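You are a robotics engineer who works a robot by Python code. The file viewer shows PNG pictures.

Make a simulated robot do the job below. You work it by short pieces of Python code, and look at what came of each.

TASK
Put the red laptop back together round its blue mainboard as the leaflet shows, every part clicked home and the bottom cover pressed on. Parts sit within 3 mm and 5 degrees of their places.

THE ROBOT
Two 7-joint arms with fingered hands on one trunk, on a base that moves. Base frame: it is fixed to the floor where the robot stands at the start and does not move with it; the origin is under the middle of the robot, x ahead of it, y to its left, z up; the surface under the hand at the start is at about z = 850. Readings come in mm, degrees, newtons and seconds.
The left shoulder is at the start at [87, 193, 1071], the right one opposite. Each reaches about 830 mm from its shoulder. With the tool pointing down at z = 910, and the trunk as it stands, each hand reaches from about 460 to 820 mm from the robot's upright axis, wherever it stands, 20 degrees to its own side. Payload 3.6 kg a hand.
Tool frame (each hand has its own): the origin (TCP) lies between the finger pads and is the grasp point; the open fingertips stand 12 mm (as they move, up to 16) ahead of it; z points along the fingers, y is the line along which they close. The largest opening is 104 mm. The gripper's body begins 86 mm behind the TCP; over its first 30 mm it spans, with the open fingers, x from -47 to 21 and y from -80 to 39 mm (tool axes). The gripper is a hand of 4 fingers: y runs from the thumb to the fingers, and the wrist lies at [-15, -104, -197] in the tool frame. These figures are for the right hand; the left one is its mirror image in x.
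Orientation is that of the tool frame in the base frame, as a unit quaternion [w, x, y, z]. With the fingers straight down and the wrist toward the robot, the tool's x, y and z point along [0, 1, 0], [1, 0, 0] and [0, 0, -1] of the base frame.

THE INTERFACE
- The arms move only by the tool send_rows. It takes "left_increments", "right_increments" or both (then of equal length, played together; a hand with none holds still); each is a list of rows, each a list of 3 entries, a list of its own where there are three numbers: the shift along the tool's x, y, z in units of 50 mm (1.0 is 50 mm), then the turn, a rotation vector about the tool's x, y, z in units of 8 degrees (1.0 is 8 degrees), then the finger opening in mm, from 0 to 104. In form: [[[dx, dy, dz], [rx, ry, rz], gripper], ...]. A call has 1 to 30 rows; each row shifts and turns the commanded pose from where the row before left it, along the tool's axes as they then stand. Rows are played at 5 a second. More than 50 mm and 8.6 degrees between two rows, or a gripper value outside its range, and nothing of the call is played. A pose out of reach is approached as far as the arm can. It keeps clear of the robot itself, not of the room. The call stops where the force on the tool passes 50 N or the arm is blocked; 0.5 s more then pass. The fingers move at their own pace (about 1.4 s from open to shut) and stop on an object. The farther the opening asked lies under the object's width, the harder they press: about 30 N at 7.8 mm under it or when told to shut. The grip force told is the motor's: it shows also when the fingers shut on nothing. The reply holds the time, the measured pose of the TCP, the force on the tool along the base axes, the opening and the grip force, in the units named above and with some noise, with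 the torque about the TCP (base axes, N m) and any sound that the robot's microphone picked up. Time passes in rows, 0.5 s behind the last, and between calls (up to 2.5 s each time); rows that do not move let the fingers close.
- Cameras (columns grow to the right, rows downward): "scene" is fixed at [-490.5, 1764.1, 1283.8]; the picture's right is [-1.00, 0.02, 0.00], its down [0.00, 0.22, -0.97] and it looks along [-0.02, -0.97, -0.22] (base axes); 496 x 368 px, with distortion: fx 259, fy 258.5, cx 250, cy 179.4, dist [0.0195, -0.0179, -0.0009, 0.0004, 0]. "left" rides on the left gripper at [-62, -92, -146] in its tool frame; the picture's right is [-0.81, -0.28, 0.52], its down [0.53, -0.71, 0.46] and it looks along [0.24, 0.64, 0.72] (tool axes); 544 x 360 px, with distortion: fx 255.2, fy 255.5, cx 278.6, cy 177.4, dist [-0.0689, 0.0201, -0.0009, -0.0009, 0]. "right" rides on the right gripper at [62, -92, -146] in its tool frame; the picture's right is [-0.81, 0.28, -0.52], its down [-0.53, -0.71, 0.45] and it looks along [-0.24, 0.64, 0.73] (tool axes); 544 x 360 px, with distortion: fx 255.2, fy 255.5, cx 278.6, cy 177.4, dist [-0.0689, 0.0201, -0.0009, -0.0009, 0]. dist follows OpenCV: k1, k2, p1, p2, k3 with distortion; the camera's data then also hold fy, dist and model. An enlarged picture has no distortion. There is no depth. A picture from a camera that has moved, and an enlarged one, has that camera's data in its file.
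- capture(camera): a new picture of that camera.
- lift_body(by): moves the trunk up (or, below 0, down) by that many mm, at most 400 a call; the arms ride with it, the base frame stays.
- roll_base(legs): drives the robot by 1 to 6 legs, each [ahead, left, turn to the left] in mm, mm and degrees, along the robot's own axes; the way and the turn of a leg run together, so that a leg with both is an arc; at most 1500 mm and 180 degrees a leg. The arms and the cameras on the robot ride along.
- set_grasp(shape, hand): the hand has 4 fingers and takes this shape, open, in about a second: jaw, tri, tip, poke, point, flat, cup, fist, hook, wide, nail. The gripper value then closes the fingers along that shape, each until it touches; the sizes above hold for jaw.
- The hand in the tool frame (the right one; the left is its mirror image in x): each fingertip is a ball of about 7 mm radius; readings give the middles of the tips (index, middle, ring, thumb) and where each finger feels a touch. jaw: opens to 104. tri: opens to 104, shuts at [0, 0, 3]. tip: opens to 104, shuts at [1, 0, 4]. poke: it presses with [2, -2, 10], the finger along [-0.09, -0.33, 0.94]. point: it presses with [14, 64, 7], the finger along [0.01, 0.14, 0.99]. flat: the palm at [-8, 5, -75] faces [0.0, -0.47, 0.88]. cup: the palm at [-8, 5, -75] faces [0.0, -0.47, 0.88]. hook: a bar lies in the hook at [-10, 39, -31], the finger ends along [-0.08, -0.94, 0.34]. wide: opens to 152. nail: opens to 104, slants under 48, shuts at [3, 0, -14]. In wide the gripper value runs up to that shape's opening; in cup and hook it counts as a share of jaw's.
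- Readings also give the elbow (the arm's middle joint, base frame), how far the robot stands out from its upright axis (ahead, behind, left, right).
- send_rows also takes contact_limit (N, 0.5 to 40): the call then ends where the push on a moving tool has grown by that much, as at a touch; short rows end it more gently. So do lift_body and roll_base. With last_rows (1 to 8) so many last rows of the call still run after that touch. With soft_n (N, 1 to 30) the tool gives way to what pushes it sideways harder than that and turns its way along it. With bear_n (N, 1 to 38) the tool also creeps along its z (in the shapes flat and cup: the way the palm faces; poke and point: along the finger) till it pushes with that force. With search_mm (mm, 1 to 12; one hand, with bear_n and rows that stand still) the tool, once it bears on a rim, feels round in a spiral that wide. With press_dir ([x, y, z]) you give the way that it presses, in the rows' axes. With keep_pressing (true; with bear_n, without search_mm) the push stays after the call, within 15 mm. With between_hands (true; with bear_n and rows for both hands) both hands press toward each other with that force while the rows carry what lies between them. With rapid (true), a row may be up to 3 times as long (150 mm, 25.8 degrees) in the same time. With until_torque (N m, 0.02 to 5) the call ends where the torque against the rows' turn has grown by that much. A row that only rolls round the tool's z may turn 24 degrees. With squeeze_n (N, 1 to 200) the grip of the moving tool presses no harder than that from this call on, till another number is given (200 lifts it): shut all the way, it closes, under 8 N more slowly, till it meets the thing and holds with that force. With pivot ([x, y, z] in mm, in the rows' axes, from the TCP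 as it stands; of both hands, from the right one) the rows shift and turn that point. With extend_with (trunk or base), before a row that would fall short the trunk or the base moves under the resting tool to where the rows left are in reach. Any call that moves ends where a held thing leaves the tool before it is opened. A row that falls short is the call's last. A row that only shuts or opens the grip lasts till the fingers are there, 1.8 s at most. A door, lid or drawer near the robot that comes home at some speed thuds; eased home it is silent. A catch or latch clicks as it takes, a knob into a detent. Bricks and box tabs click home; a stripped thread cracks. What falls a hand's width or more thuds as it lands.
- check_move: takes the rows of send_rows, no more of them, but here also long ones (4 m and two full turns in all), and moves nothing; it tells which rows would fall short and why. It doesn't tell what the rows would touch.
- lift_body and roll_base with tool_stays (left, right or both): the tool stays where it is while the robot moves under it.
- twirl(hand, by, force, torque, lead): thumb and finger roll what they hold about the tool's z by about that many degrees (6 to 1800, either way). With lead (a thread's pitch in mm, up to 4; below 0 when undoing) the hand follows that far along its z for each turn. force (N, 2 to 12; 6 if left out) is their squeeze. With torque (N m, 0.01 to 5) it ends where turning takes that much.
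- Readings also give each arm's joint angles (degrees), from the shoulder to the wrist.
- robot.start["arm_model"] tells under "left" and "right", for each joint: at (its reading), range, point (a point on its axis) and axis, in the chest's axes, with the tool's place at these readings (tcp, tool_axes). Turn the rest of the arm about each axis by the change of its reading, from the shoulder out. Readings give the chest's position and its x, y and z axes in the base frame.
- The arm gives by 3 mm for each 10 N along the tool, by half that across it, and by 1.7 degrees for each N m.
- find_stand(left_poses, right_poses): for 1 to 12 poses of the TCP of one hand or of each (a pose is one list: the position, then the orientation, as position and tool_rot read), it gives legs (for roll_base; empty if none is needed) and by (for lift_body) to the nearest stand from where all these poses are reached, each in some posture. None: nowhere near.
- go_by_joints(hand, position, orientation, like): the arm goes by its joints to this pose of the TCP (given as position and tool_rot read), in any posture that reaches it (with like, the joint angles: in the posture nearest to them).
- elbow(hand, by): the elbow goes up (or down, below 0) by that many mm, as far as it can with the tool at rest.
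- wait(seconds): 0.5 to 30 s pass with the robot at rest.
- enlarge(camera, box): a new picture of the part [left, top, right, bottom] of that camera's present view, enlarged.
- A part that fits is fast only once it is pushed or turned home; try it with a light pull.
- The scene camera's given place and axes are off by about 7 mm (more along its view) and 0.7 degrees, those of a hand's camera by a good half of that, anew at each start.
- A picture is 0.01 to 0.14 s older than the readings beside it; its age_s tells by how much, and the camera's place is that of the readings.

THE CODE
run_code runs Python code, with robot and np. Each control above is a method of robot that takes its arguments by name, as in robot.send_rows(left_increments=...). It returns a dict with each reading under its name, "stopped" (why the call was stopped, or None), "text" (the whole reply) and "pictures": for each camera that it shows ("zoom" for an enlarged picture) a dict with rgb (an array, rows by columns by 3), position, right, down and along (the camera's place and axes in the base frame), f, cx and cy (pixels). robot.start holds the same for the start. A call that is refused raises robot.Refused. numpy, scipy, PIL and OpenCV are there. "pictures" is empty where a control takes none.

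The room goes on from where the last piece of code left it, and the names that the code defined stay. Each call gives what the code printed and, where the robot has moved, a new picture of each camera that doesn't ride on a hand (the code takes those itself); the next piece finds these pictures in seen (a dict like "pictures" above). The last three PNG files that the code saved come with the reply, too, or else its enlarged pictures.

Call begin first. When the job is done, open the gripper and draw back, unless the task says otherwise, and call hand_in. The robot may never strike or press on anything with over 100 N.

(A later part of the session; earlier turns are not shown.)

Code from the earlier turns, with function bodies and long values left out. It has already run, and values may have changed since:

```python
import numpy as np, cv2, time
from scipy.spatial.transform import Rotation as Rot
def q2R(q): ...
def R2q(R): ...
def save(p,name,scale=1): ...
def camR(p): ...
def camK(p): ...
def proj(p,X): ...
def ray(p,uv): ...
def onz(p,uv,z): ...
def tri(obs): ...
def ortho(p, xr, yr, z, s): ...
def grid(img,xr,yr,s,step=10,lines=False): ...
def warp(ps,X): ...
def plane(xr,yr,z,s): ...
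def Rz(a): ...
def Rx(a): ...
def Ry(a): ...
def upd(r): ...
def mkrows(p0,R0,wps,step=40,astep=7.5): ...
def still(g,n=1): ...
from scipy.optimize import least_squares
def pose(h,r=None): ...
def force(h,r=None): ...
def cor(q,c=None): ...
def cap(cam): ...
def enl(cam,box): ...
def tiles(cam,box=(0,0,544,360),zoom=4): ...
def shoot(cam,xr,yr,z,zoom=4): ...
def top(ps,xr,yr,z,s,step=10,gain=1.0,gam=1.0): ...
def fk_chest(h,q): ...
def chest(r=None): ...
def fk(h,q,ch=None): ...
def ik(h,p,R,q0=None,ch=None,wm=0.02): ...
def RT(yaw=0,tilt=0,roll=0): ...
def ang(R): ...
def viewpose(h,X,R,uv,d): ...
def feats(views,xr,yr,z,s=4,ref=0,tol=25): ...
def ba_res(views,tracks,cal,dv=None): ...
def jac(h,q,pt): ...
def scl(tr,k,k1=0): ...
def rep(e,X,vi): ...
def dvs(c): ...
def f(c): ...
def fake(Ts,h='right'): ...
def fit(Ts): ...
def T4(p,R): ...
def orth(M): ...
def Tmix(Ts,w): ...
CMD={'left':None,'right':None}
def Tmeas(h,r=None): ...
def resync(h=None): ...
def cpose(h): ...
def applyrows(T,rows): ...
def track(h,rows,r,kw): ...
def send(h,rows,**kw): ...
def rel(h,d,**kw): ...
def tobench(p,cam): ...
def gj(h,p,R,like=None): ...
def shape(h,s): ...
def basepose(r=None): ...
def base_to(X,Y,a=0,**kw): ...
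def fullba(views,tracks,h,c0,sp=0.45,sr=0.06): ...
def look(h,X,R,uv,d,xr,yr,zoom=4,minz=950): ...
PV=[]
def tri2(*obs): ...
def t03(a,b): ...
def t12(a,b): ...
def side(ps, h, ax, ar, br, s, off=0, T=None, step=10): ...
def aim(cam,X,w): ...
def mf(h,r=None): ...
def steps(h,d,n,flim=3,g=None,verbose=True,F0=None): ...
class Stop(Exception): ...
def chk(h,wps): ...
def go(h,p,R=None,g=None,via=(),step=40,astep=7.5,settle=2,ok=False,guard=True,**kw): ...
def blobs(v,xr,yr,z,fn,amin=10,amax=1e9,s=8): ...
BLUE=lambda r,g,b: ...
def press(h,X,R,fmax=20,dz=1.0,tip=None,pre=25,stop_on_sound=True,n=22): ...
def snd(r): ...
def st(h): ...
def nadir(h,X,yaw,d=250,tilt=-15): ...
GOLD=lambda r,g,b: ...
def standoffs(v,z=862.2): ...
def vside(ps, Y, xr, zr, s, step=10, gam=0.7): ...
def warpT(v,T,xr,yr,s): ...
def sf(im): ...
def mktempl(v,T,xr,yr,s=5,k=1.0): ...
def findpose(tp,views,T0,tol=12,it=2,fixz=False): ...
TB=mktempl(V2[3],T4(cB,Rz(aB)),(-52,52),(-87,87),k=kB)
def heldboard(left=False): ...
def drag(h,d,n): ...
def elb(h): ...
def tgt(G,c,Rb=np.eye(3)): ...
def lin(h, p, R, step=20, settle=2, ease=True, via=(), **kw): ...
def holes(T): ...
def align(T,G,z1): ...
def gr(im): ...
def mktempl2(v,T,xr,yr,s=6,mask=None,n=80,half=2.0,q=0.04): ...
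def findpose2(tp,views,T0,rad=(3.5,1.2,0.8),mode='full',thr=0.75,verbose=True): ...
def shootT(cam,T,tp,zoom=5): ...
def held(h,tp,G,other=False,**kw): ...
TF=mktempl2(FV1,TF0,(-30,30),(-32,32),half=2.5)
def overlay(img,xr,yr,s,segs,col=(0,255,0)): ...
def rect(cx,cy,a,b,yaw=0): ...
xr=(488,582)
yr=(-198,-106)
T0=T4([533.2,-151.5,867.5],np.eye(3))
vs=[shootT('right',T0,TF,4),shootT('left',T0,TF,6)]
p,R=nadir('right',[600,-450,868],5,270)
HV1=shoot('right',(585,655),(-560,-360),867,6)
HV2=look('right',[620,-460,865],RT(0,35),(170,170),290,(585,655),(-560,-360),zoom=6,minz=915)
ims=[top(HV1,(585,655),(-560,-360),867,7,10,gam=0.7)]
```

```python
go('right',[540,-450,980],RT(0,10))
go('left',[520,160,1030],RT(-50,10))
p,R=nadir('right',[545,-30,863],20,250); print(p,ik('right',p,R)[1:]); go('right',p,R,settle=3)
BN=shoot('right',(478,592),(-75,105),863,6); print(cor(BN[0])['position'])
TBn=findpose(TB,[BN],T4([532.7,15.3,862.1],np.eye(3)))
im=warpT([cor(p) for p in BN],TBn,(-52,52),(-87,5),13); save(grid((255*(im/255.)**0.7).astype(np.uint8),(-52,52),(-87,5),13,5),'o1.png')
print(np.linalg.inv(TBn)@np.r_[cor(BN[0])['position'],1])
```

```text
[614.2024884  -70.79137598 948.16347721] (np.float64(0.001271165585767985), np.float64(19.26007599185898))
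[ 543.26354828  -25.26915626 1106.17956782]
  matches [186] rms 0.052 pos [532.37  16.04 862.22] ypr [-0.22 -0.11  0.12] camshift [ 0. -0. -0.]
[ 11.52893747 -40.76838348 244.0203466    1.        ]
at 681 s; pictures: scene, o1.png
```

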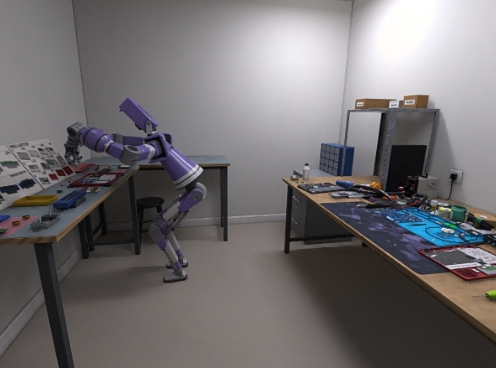

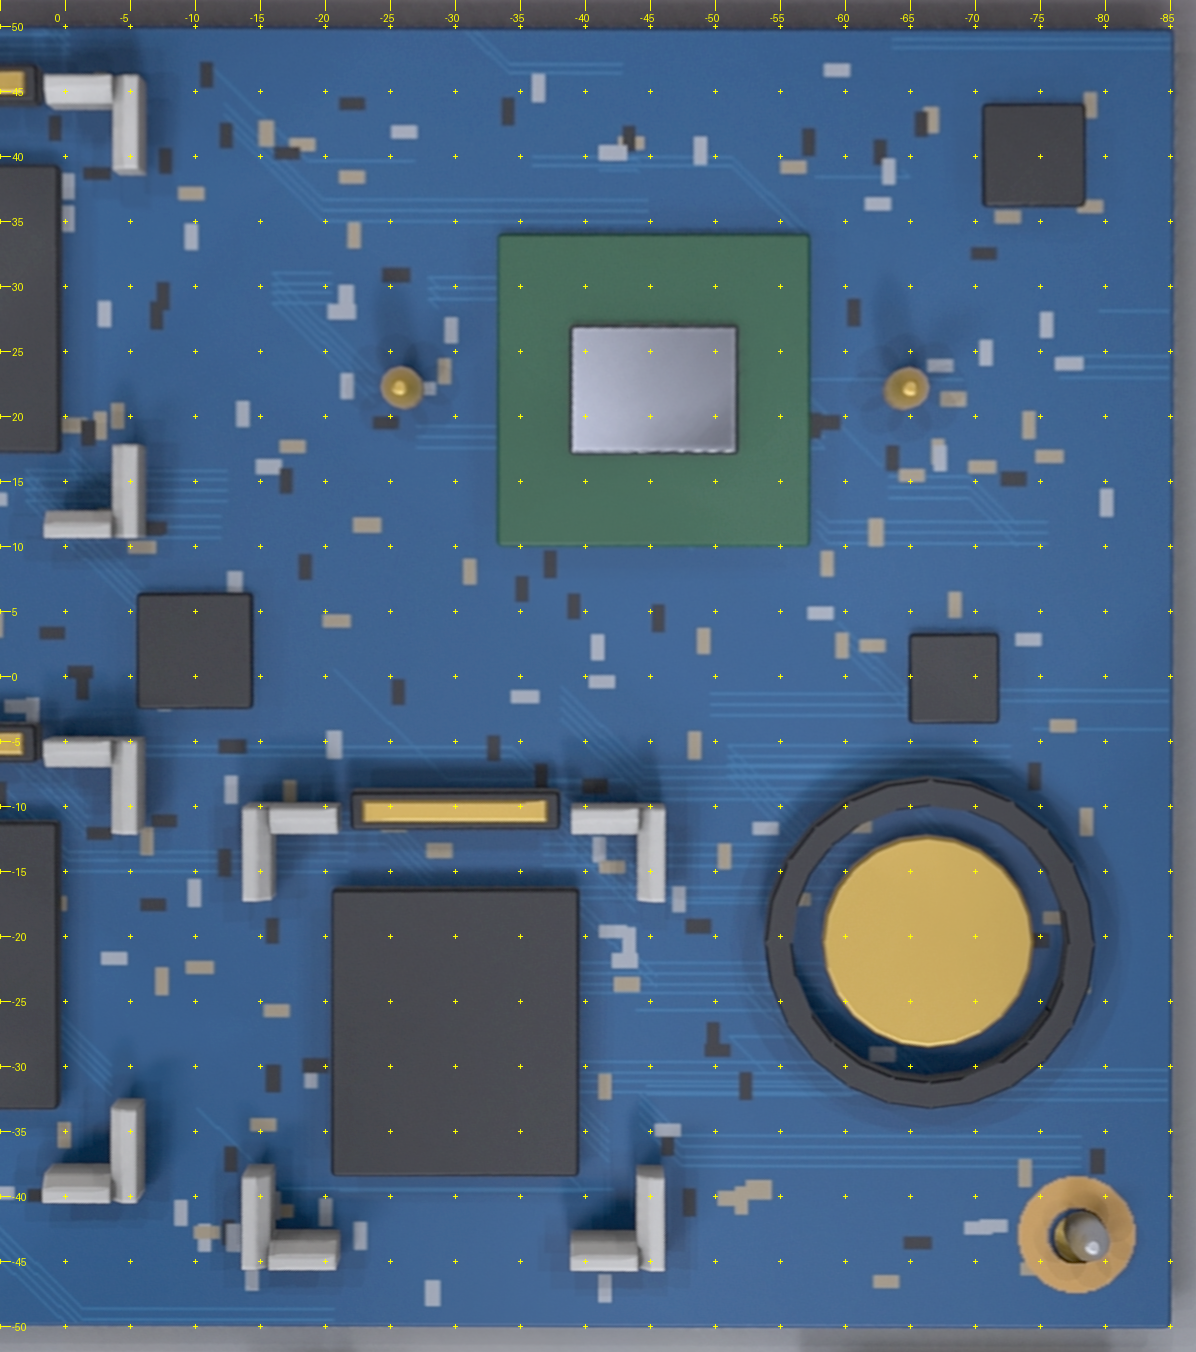

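```python
TBW=T4([532.6,15.4,862.1],Rz(-0.22))
TH0=T4([613.1,-396.2,865.9],np.eye(3))
TH=mktempl2(HV1,TH0,(-15,15),(-25,25),s=8,mask=lambda x,y:(x<3.5)|(y>16),half=1.8,q=0.02,n=40); print(len(TH['pts']))
im=TH['im'].copy()
for u,w in TH['pts']: cv2.circle(im,(int(u),int(w)),3,(0,255,0),1)
save(im,'o1.png',2)
findpose2(TH,[HV1],TH0); findpose2(TH,[PV[0]],TH0); findpose2(TH,[PV[3]],TH0); findpose2(TH,[PV[0],PV[3],HV1],TH0)
go('right',[600,-400,950],RT(27,0)); shape('right','tri')
for g in (18,8,18):
    r=send('right',still(g,4),squeeze_n=200); print(g,r['right_opening'],r['right_fingertips'])
go('right',[627.2,-455.8,895],RT(27.5,0.0),settle=3); st('right')
v=shoot('right',(585,665),(-520,-360),867,5); findpose2(TH,[v],TH0,mode='plane')
save(top(v,(585,665),(-520,-360),868,8,10,gam=0.7),'o2.png')
```

```text
14
  n [14] rms 0.001 pos [ 613.1  -396.2   865.87] ypr [0.   0.   0.03] camshift [ 0.  0. -0.]
  n [11] rms 0.102 pos [ 612.53 -396.34  867.28] ypr [ 0.5  -1.16  1.77] camshift [ 0. -0.  0.]
  n [9] rms 0.084 pos [ 612.9  -397.32  866.25] ypr [0.07 0.64 0.24] camshift [-0.  0.  0.]
  n [13, 8, 14] rms 0.096 pos [ 612.61 -396.33  866.74] ypr [ 0.   -0.14  0.33] camshift [-0.1  0.  -0.4  0.6  0.1 -0.4 -0.5 -0.1  1. ]
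[] 96.1 [[8.3, 55.8, 3.3], [-8.8, 55.2, 4.1], [-24.7, -6.8, -54.8], [0.6, -56.8, 2.1]]
18 19.0 [[9.2, 15.7, 4.1], [-8.7, 15.3, 3.1], [-24.7, -6.8, -54.8], [-0.5, -17.4, 3.4]]
8 6.4 [[8.0, 10.8, 3.5], [-8.7, 11.3, 4.4], [-24.7, -6.8, -54.8], [0.2, -11.1, 2.5]]
18 16.2 [[9.2, 15.7, 3.8], [-9.6, 15.3, 3.6], [-24.7, -6.8, -54.8], [0.4, -17.6, 3.1]]
right p [ 625.9 -457.1  895.8] ytr [27.4  0.1 -0.2] open 16.2 gf 0.0 F [0.3 0.  0. ] q [108, 60, -64, 96, 79, -66, 7] 
  n [8] rms 0.079 pos [ 612.3  -395.99  865.9 ] ypr [0.07 0.   0.  ] camshift [-0.  -0.  -0.8]
at 691 s; pictures: scene, o1.png, o2.png
```

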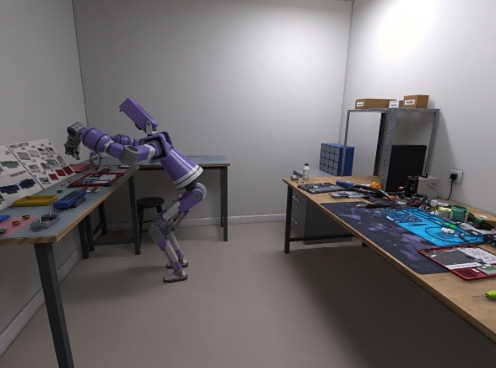

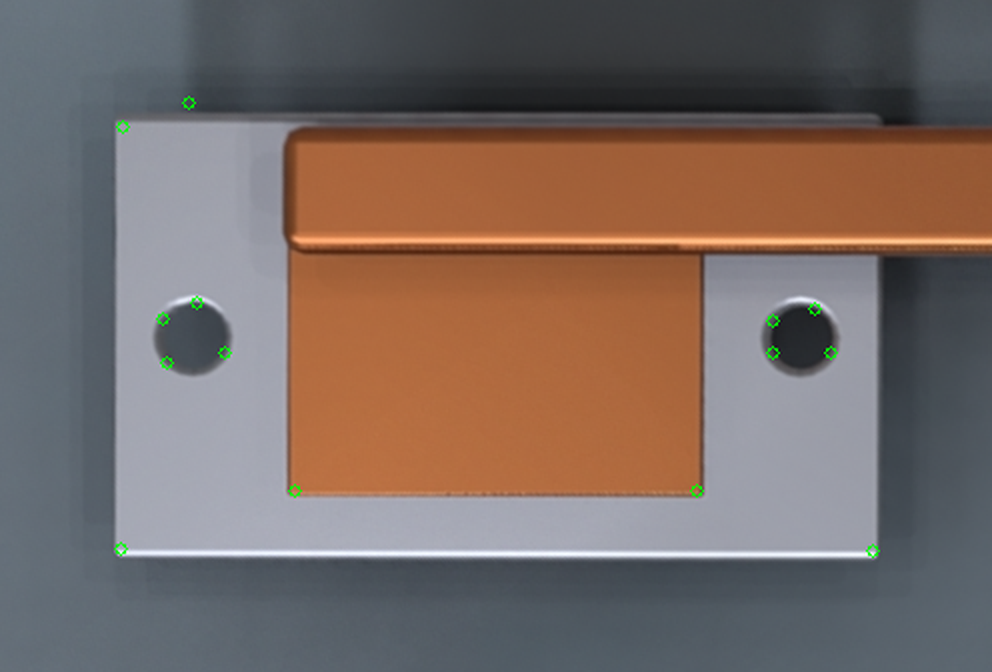

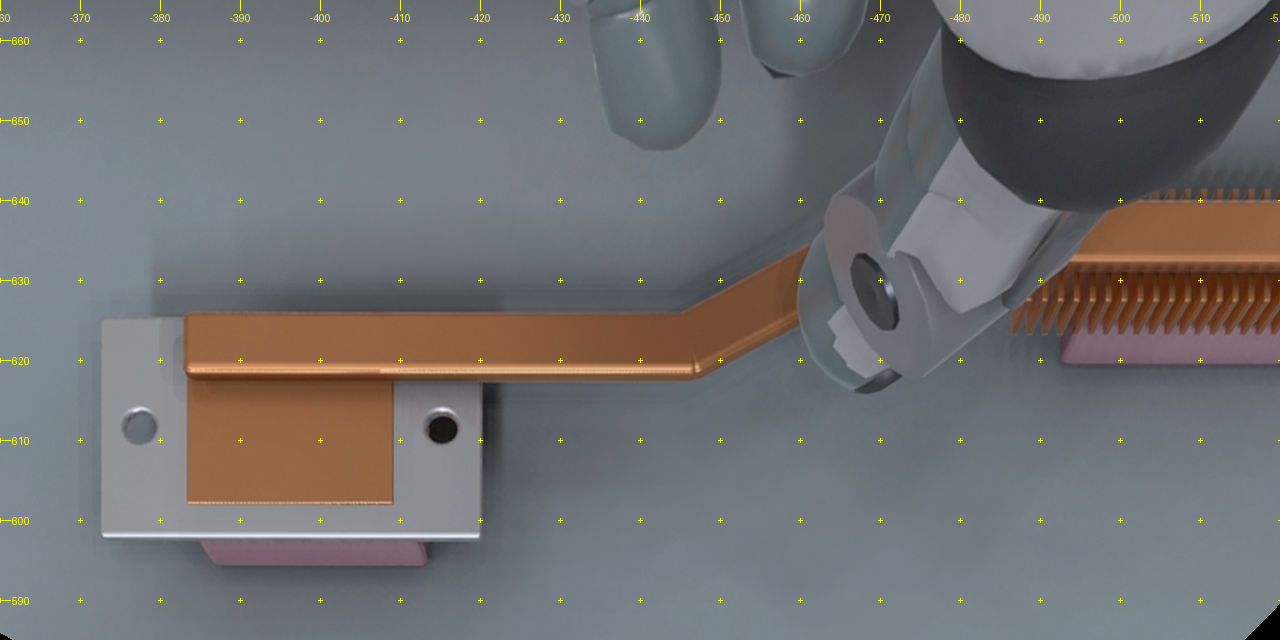

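```python
R=RT(27.8,0.8)
go('right',np.array([627.0,-455.9,871.4])+Rz(27.8)@[0.5,0,0],R,step=8,settle=3); st('right')
r=send('right',still(0,6),squeeze_n=8); st('right'); print(r['right_fingertips'])
TH0=T4([612.7,-396.3,866.6],np.eye(3)); GH=np.linalg.inv(CMD['right'])@TH0
T,GH,vs=held('right',TH,GH)
r=lin('right',cpose('right')[0]+[0,0,4],cpose('right')[1],step=2); st('right')
T,GH,vs=held('right',TH,GH)
v=shoot('right',(585,665),(-560,-360),870,5)
save(top(v,(585,665),(-560,-360),872,7,10,gam=0.7),'o2.png')
```

```text
right p [ 626.7 -455.4  871.9] ytr [27.8  0.7 -0.2] open 16.2 gf 0.1 F [ 0.2  0.1 -0.3] q [105, 61, -65, 97, 78, -62, 6] 
right p [ 626.7 -455.4  871.9] ytr [27.8  0.7 -0.2] open 3.4 gf 8.0 F [-0.1 -0.   0.2] q [105, 61, -65, 97, 78, -62, 6] [[8.9, 2.3, 4.1], [-9.7, 3.9, 4.3], None, [0.5, -4.3, 2.8]]
[[9.2, 7.9, 4.0], [-9.0, 9.4, 4.2], [-25.4, -5.9, -63.4], [0.1, -10.4, 3.2]]
  n [5] rms 0.027 pos [ 617.37 -395.77  854.14] ypr [-0.12  2.7  -5.9 ] camshift [-0. -0.  0.]
  in hand [57.91 19.23 17.7 ] [-27.96   3.42  -6.17]
right p [ 626.9 -456.4  875.8] ytr [28.   0.9 -0.1] open 3.4 gf 7.9 F [-0.1 -0.3 -0.2] q [106, 61, -64, 97, 78, -62, 6] [[8.7, 3.1, 4.2], [-8.7, 3.6, 3.9], None, [0.3, -3.4, 3.0]]
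  n [5] rms 0.016 pos [ 614.84 -396.14  864.7 ] ypr [1.9  3.77 0.27] camshift [ 0.  0. -0.]
  in hand [58.79 16.91 11.28] [-26.     4.55  -0.04]
at 696 s; pictures: scene, o2.png
```

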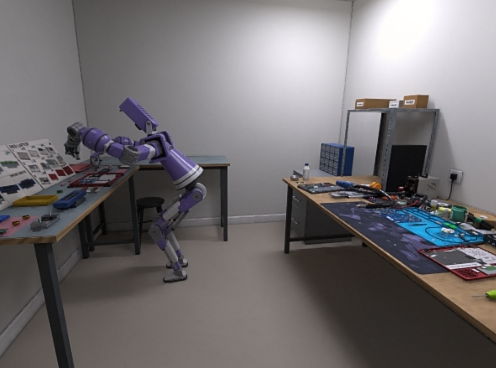

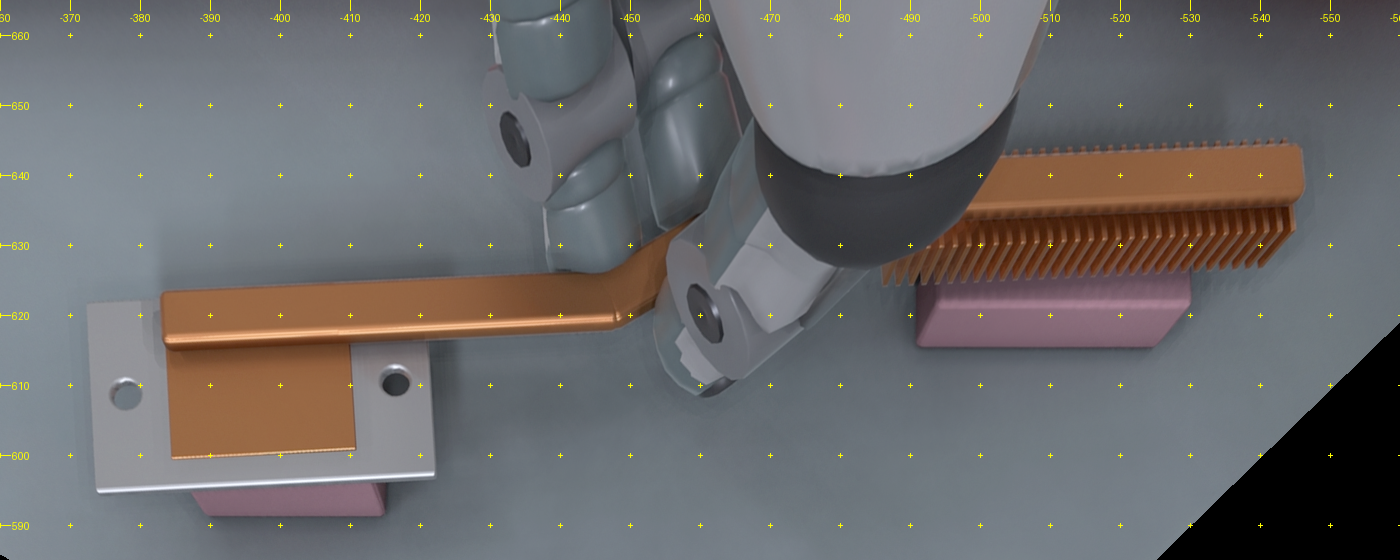

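```python
r=lin('right',cpose('right')[0]+[0,0,8],cpose('right')[1],step=3); st('right')
R=RT(-45,25); p=viewpose('left',[620,-440,878],R,(400,150),340); print(p,ik('left',p,R)[1:])
go('left',p,R,settle=3,step=49); st('left'); st('right')
vr=shoot('right',(585,665),(-560,-360),878,5); vl=shoot('left',(585,665),(-560,-360),878,6)
print(cor(vr[0])['position'],cor(vl[0])['position'])
save(np.vstack([top(v,(585,665),(-560,-360),879,7,10,gam=0.7) for v in (vr,vl)]),'o2.png')
```

```text
right p [ 627.6 -454.9  883.4] ytr [27.9  0.6 -0.1] open 3.4 gf 7.5 F [ 0.   0.4 -0.3] q [109, 61, -68, 97, 79, -62, 7] [[9.1, 2.5, 3.9], [-8.9, 3.9, 3.0], None, [-0.2, -4.5, 2.4]]
[ 609.73296423 -256.0627856   963.86403644] (np.float64(0.007080322975303805), np.float64(35.419594635214835))
left p [ 607.7 -257.8  963.6] ytr [-45.1  24.8  -0.1] open 30.8 gf 0.0 F [ 0.4 -0.7 -0.1] q [109, 32, -66, 109, 52, -55, 33] 
right p [ 627.6 -455.1  883.6] ytr [27.9  0.8 -0.1] open 3.4 gf 7.9 F [ 0.3  0.  -0.2] q [109, 61, -66, 97, 79, -63, 7] [[9.9, 2.4, 3.5], [-7.6, 3.8, 3.9], None, [0.6, -4.8, 3.1]]
[ 514.95962201 -439.53552376 1021.36933201] [ 460.01860898 -199.61441357 1061.06484285]
at 700 s; pictures: scene, o2.png
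```

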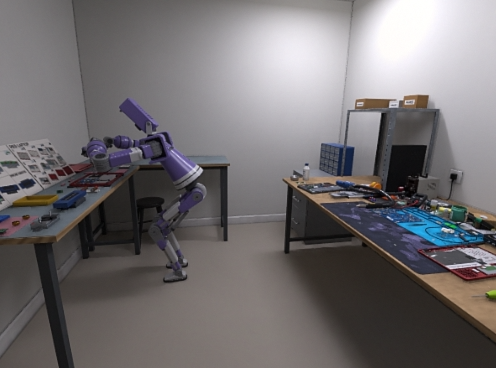

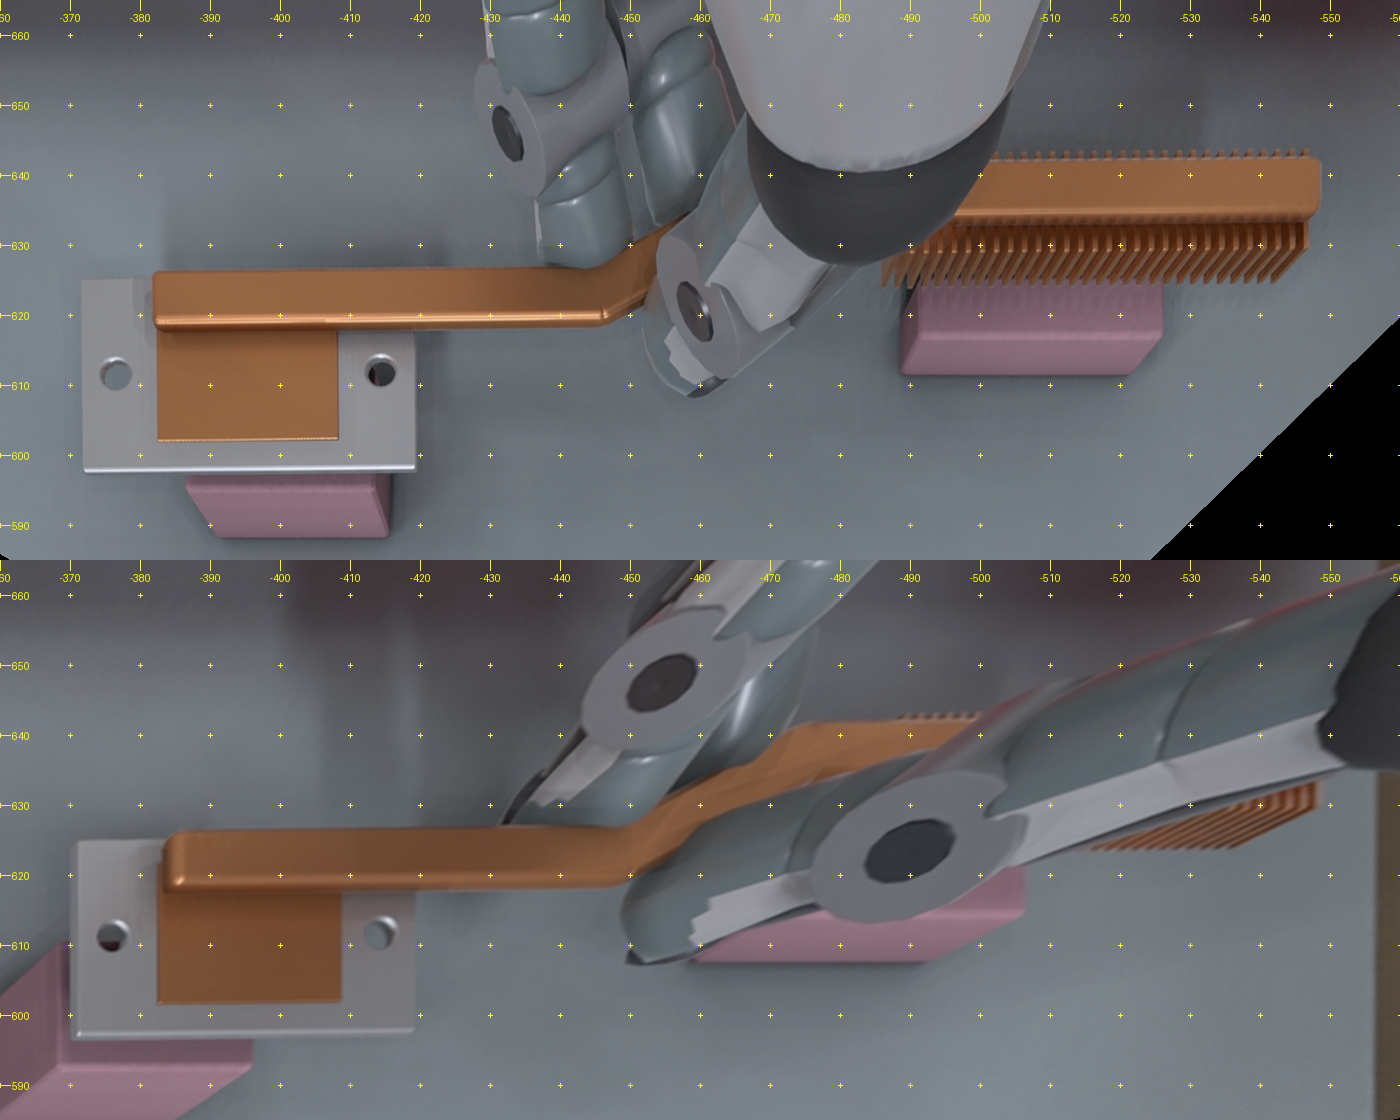

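```python
T=findpose2(TH,[vr,vl],T4([611.8,-395.4,878.6],Rz(0.5)),mode='level',rad=(1.5,0.8)); GH=np.linalg.inv(vr[0]['T'])@T
R=RT(-50,20); p=viewpose('left',[554,-40,870],R,(400,170),330); print(p,ik('left',p,R)[1:])
cH=(TBW@[22,-45.2,0,1])[:3]
pt,Rt=tgt(GH,[cH[0],cH[1],890],Rz(-0.2)); print(pt,ang(Rt),ik('right',pt,Rt)[1:])
go('left',p,R,settle=1,step=49)
r=lin('right',cpose('right')[0]+[0,0,12],cpose('right')[1],step=10,settle=0)
r=lin('right',pt,Rt,step=35); st('right')
pt,Rt=tgt(GH,[cH[0],cH[1],877],Rz(-0.2)); r=lin('right',pt,Rt,step=8,settle=3); st('right')
def regview(v):
    # shift a view so that the mainboard lies at its reference pose
    Tb=findpose(TB,[v],TBW,tol=5); D=TBW@np.linalg.inv(Tb); 
    vis=(Tb@[0,0,0,1])[:3]; out=[]
    for p in v:
        q=dict(p); o,Rc=p['raw']; q['raw']=(D[:3,:3]@o+D[:3,3],Rc@D[:3,:3].T); out.append(q)
    return out
def both(xr,yr,z): return [regview(shoot(c,xr,yr,z,zm)) for c,zm in (('right',5),('left',6))]
vs=both((480,600),(-190,105),868)
T=findpose2(TH,vs,CMD['right']@GH,mode='level',rad=(2.5,0.8)); print(cH)
save(np.vstack([top(v,(525,600),(-195,5),877,7,10,gam=0.7) for v in vs]),'o2.png')
```

```text
n [12, 5] rms 0.086 pos [ 611.45 -395.03  879.12] ypr [0.54 0.   0.  ] camshift [-0.4  0.3  0.4  0.4 -0.3 -0.4]
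[566.30086317 114.70102783 978.0485411 ] (np.float64(0.0003850118857732566), np.float64(41.36046509570119))
[569.65116624 -90.4781715  894.54744828] [27.12837643  0.79544715 -0.06824445] (np.float64(0.009782140709843151), np.float64(36.169710871424))
right p [569.  -90.4 896. ] ytr [27.3  0.7 -0.1] open 1.6 gf 7.8 F [-0.2  0.1 -0.5] q [115, 12, -76, 98, 51, -82, 55] [[9.0, 3.2, 4.2], [-9.4, 2.8, 4.6], None, [0.2, -5.4, 2.8]]
right p [569.5 -89.9 881.2] ytr [27.3  0.7 -0.1] open 2.2 gf 7.9 F [ 0.2  0.1 -1. ] q [115, 12, -78, 98, 51, -80, 56] [[10.2, 2.3, 4.3], [-8.9, 3.0, 4.5], None, [-0.6, -5.8, 3.4]]
  matches [186] rms 0.053 pos [532.75  15.72 862.14] ypr [-0.31  0.    0.01] camshift [-0. -0.  0.]
  matches [217] rms 0.047 pos [531.9   15.35 863.09] ypr [-0.11 -0.05 -0.03] camshift [-0.  0.  0.]
  n [7, 2] rms 0.094 pos [553.46 -30.36 880.44] ypr [-1.34  0.02 -0.01] camshift [-0.1  0.3 -0.2  0.1 -0.3  0.2]
[554.42628271 -29.88414053 862.1       ]
at 707 s; pictures: scene, o2.png
```

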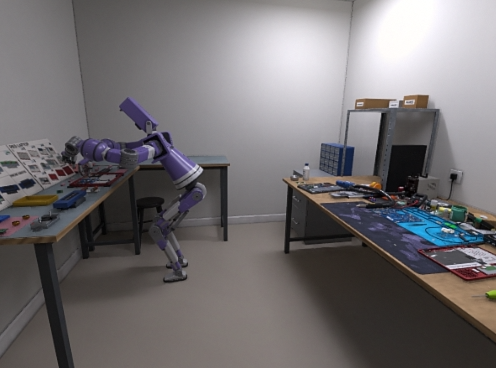

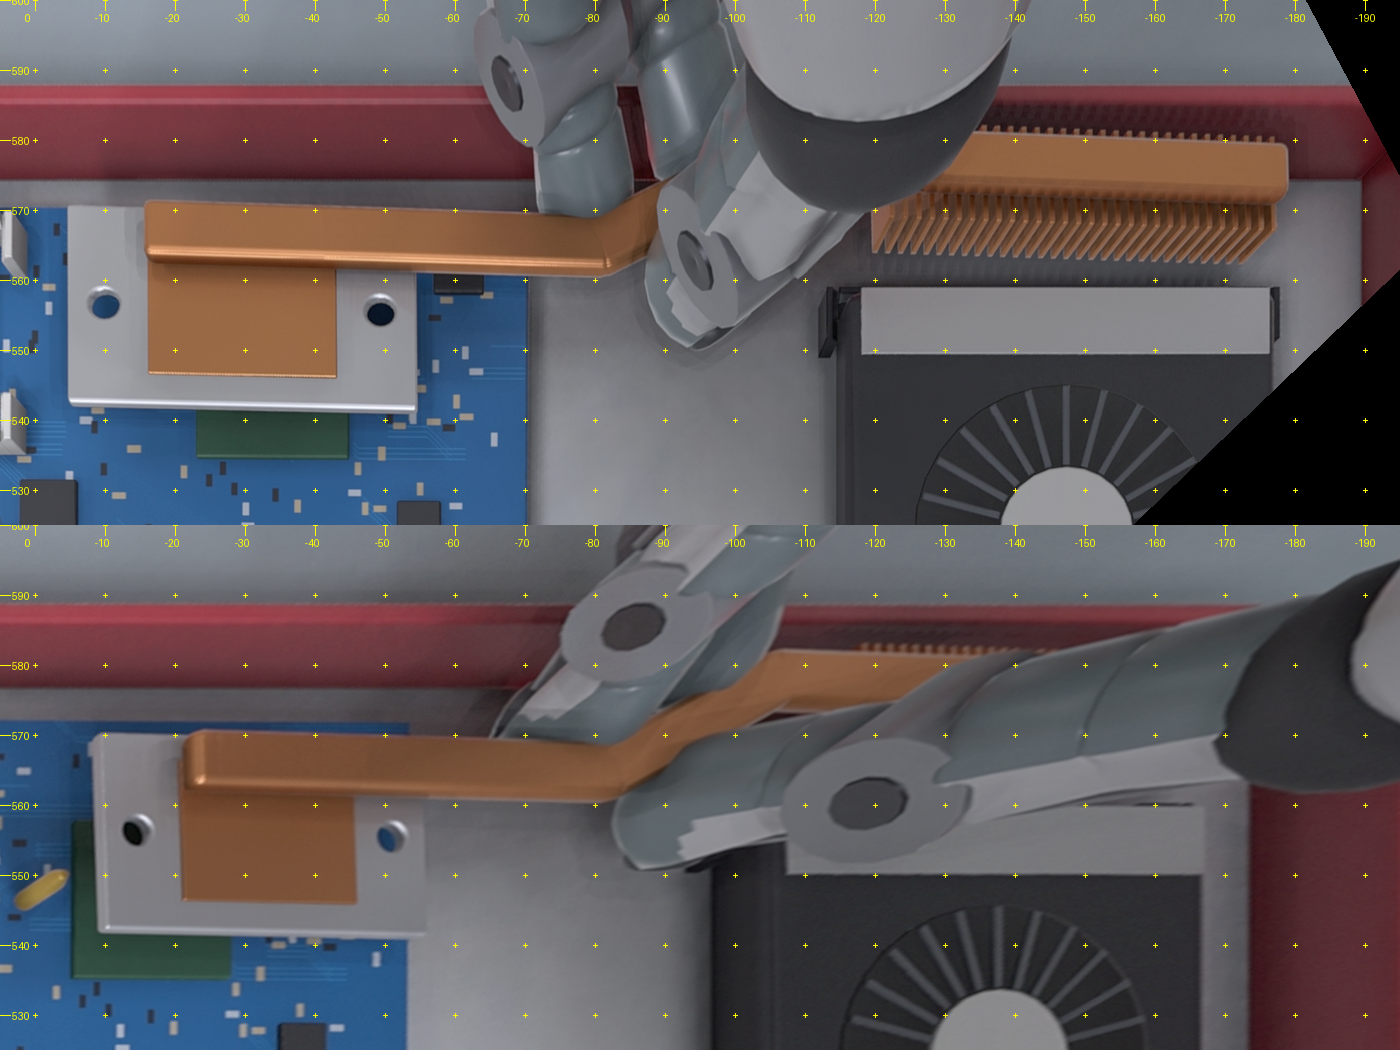

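```python
def fitpts(obs,T0):
    def mk(x): return T4(T0[:3,3]+x[:3],Rot.from_rotvec(np.radians(x[3:])).as_matrix()@T0[:3,:3])
    def f(x):
        M=mk(x); out=[]
        for v,Pm,Pw in obs:
            o=cor(v[0])['position']; d=np.array(Pw,float)-o; d/=np.linalg.norm(d); out.append(np.cross(M[:3,:3]@np.array(Pm,float)+M[:3,3]-o,d))
        return np.r_[np.concatenate(out),x[3:]*0.01]
    s_=least_squares(f,np.zeros(6)); T=mk(s_.x)
    print('  rms',np.sqrt((s_.fun**2).mean()).round(2),'pos',T[:3,3].round(2),'ypr',Rot.from_matrix(T[:3,:3]).as_euler('ZYX',degrees=True).round(2)); return T
P=lambda u,w,k=0:(600-(w-525*k)/7,5-u/7,877)
M1,M2,C1,C2,Q1,Q2,E1=(0,19,0),(0,-19,0),(-13.4,23.6,0),(-13.4,-23.6,0),(-9.8,13,.4),(-9.8,-13,.4),(26.5,-151.3,2.4)
obs=[(vs[0],M1,P(103,302)),(vs[0],M2,P(380,312)),(vs[0],C1,P(69,402)),(vs[0],C2,P(416,408)),(vs[0],Q1,P(149,372)),(vs[0],Q2,P(336,376)),(vs[0],E1,P(1287,145)),
     (vs[1],M1,P(137,830,1)),(vs[1],M2,P(393,835,1)),(vs[1],C1,P(104,930,1)),(vs[1],C2,P(427,934,1)),(vs[1],Q1,P(182,898,1)),(vs[1],Q2,P(356,902,1))]
T=fitpts(obs,T); print('fins bottom end',(T@[22.7,-151,-6.5,1])[:3],'fins start',(T@[22.7,-93,-6.5,1])[:3]); print(cor(vs[0][0])['position'],cor(vs[1][0])['position'])
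```

```text
rms 0.19 pos [554.34 -30.45 879.5 ] ypr [0.53 0.04 3.1 ]
fins bottom end [ 578.43057797 -180.65814013  864.83585588] fins start [ 577.89342447 -122.745347    867.9695211 ]
[ 457.3882515   -73.32969073 1019.16462501] [ 430.57036613  177.36395977 1087.47334275]
at 707 s; pictures: none, as the robot has not moved
```

```python
GH=np.linalg.inv(CMD['right'])@T
pt,Rt=tgt(GH,[cH[0],cH[1],873.0],Rz(-0.2)); print(pt,ang(Rt)); r=lin('right',pt,Rt,step=4,settle=2); st('right')
vs=both((480,600),(-190,105),868)
save(np.vstack([top(v,(525,600),(-195,5),873,7,10,gam=0.7) for v in vs]),'o2.png')
```

```text
[568.96045044 -89.82031391 878.26412861] [26.42806727 -0.57124186 -2.85542326]
right p [568.3 -90.4 879.4] ytr [26.4 -0.4 -2.8] open 2.2 gf 7.4 F [-0.4  0.1  0.8] q [116, 10, -79, 96, 50, -82, 57] [[10.1, 2.7, 4.5], [-8.9, 5.9, 3.9], None, [0.0, -4.6, 2.6]]
  matches [165] rms 0.054 pos [532.5   15.   862.46] ypr [-0.2   0.1   0.11] camshift [ 0. -0.  0.]
  matches [228] rms 0.051 pos [532.02  15.29 863.08] ypr [-0.09 -0.1  -0.03] camshift [ 0. -0. -0.]
at 708 s; pictures: scene, o2.png
```

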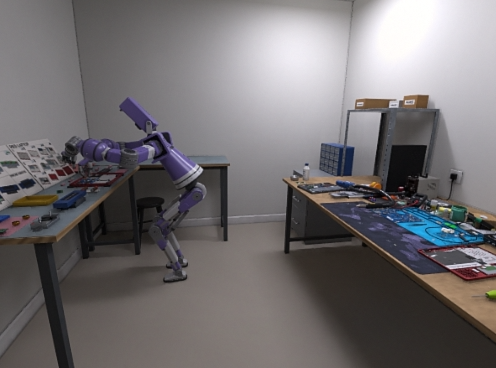

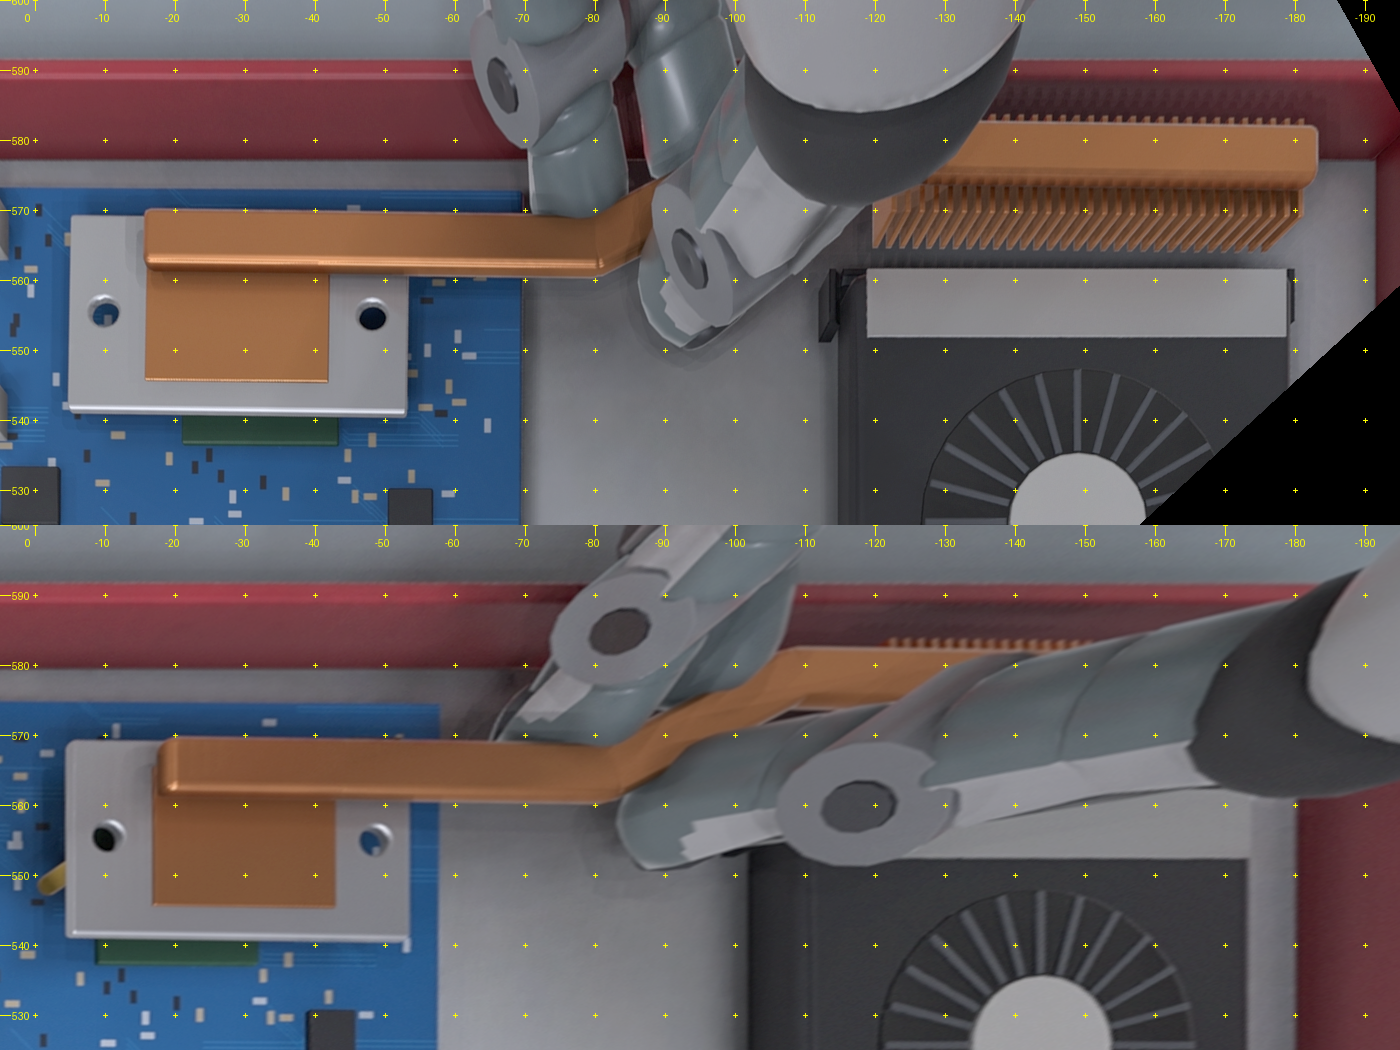

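```python
p,R=cpose('right'); go('right',p+[-0.5,-0.8,-0.5],R,settle=1)
for i in range(5):
    p,R=cpose('right'); r=send('right',mkrows(p,R,[(p+[0,0,-1.2],R,0)])+still(0,2)); st('right')
    if np.linalg.norm(mf('right'))>3: break
vs=both((480,600),(-190,105),868)
save(np.vstack([top(v,(525,600),(-195,5),868,7,10,gam=0.7) for v in vs]),'o2.png')
```

```text
right p [568.  -89.1 876.9] ytr [26.3 -0.4 -3. ] open 2.3 gf 7.8 F [-1.4  0.4  2.3] q [116, 10, -79, 96, 50, -82, 57] [[9.2, 3.6, 3.9], [-10.0, 8.9, 4.1], None, [-0.2, -5.3, 3.0]]
right p [567.6 -90.2 878.6] ytr [26.4 -0.3 -3. ] open 2.3 gf 8.1 F [-1.4  0.7  3.4] q [115, 10, -80, 97, 50, -82, 57] [[9.6, 3.0, 3.6], [-9.2, 9.7, 4.0], None, [0.2, -4.9, 2.7]]
  matches [175] rms 0.057 pos [532.57  15.53 863.11] ypr [-0.2   0.04  0.02] camshift [-0. -0.  0.]
  matches [229] rms 0.048 pos [532.15  15.3  863.07] ypr [-0.08 -0.12 -0.04] camshift [ 0. -0. -0.]
at 710 s; pictures: scene, o2.png
```

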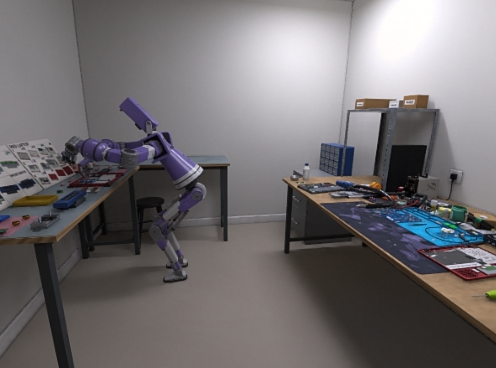

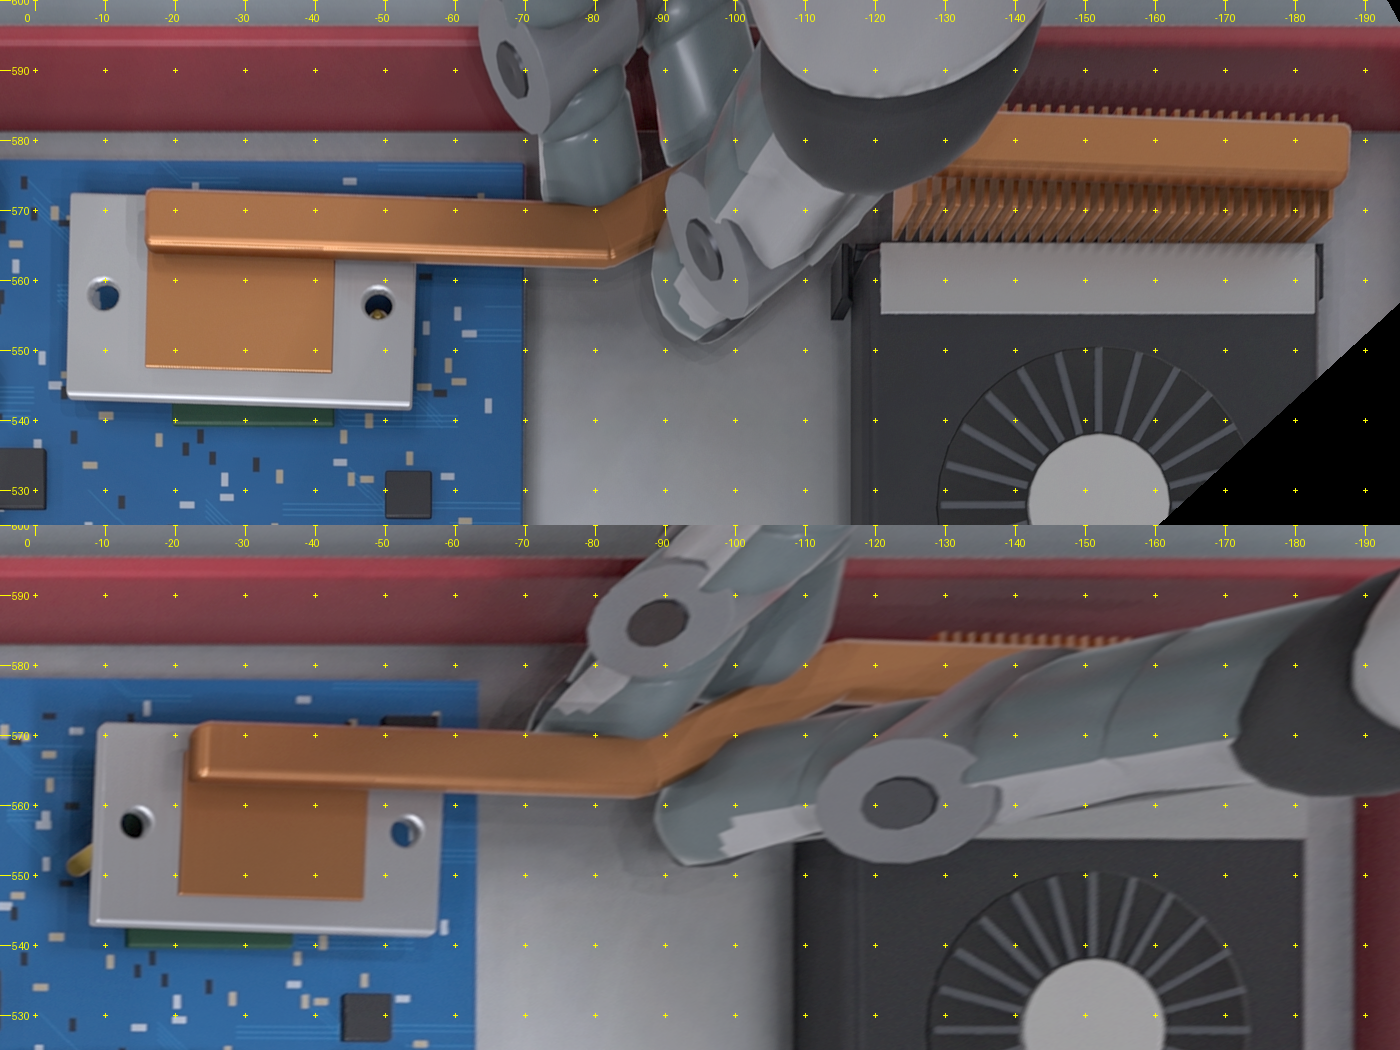

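```python
P=lambda u,w,k=0:(600-(w-525*k)/7,5-u/7,868)
obs=[(vs[0],M1,P(103,294)),(vs[0],M2,P(378,303)),(vs[0],C1,P(68,395)),(vs[0],C2,P(412,405)),(vs[0],Q1,P(146,366)),(vs[0],Q2,P(332,371)),(vs[0],E1,P(1350,125)),
     (vs[1],M1,P(137,822,1)),(vs[1],M2,P(407,830,1)),(vs[1],C1,P(96,923,1)),(vs[1],C2,P(437,932,1)),(vs[1],Q1,P(179,892,1)),(vs[1],Q2,P(362,897,1))]
T=fitpts(obs,T); print('cmd',cpose('right')[0],ang(cpose('right')[1]))
p,R=cpose('right'); go('right',p+[0,0,2.5],R,settle=2); st('right')
vs=both((480,600),(-190,105),868)
save(np.vstack([top(v,(525,600),(-195,5),872,7,10,gam=0.7) for v in vs]),'o2.png')
```

```text
rms 0.2 pos [554.64 -30.33 871.73] ypr [-1.69 -2.2   0.24]
cmd [568.47761958 -90.33165046 875.53628506] [26.42258976 -0.52234401 -2.84199064]
right p [568.5 -90.4 877.5] ytr [26.3 -0.5 -3. ] open 2.3 gf 7.7 F [-1.2 -0.2  0.3] q [116, 10, -79, 96, 50, -82, 57] [[9.8, 2.8, 4.4], [-9.1, 4.9, 4.5], None, [0.0, -5.1, 3.9]]
  matches [185] rms 0.055 pos [532.6   15.91 862.14] ypr [-0.24  0.04  0.04] camshift [ 0. -0.  0.]
  matches [217] rms 0.045 pos [532.03  15.34 863.05] ypr [-0.09 -0.1  -0.03] camshift [ 0. -0. -0.]
at 711 s; pictures: scene, o2.png
```

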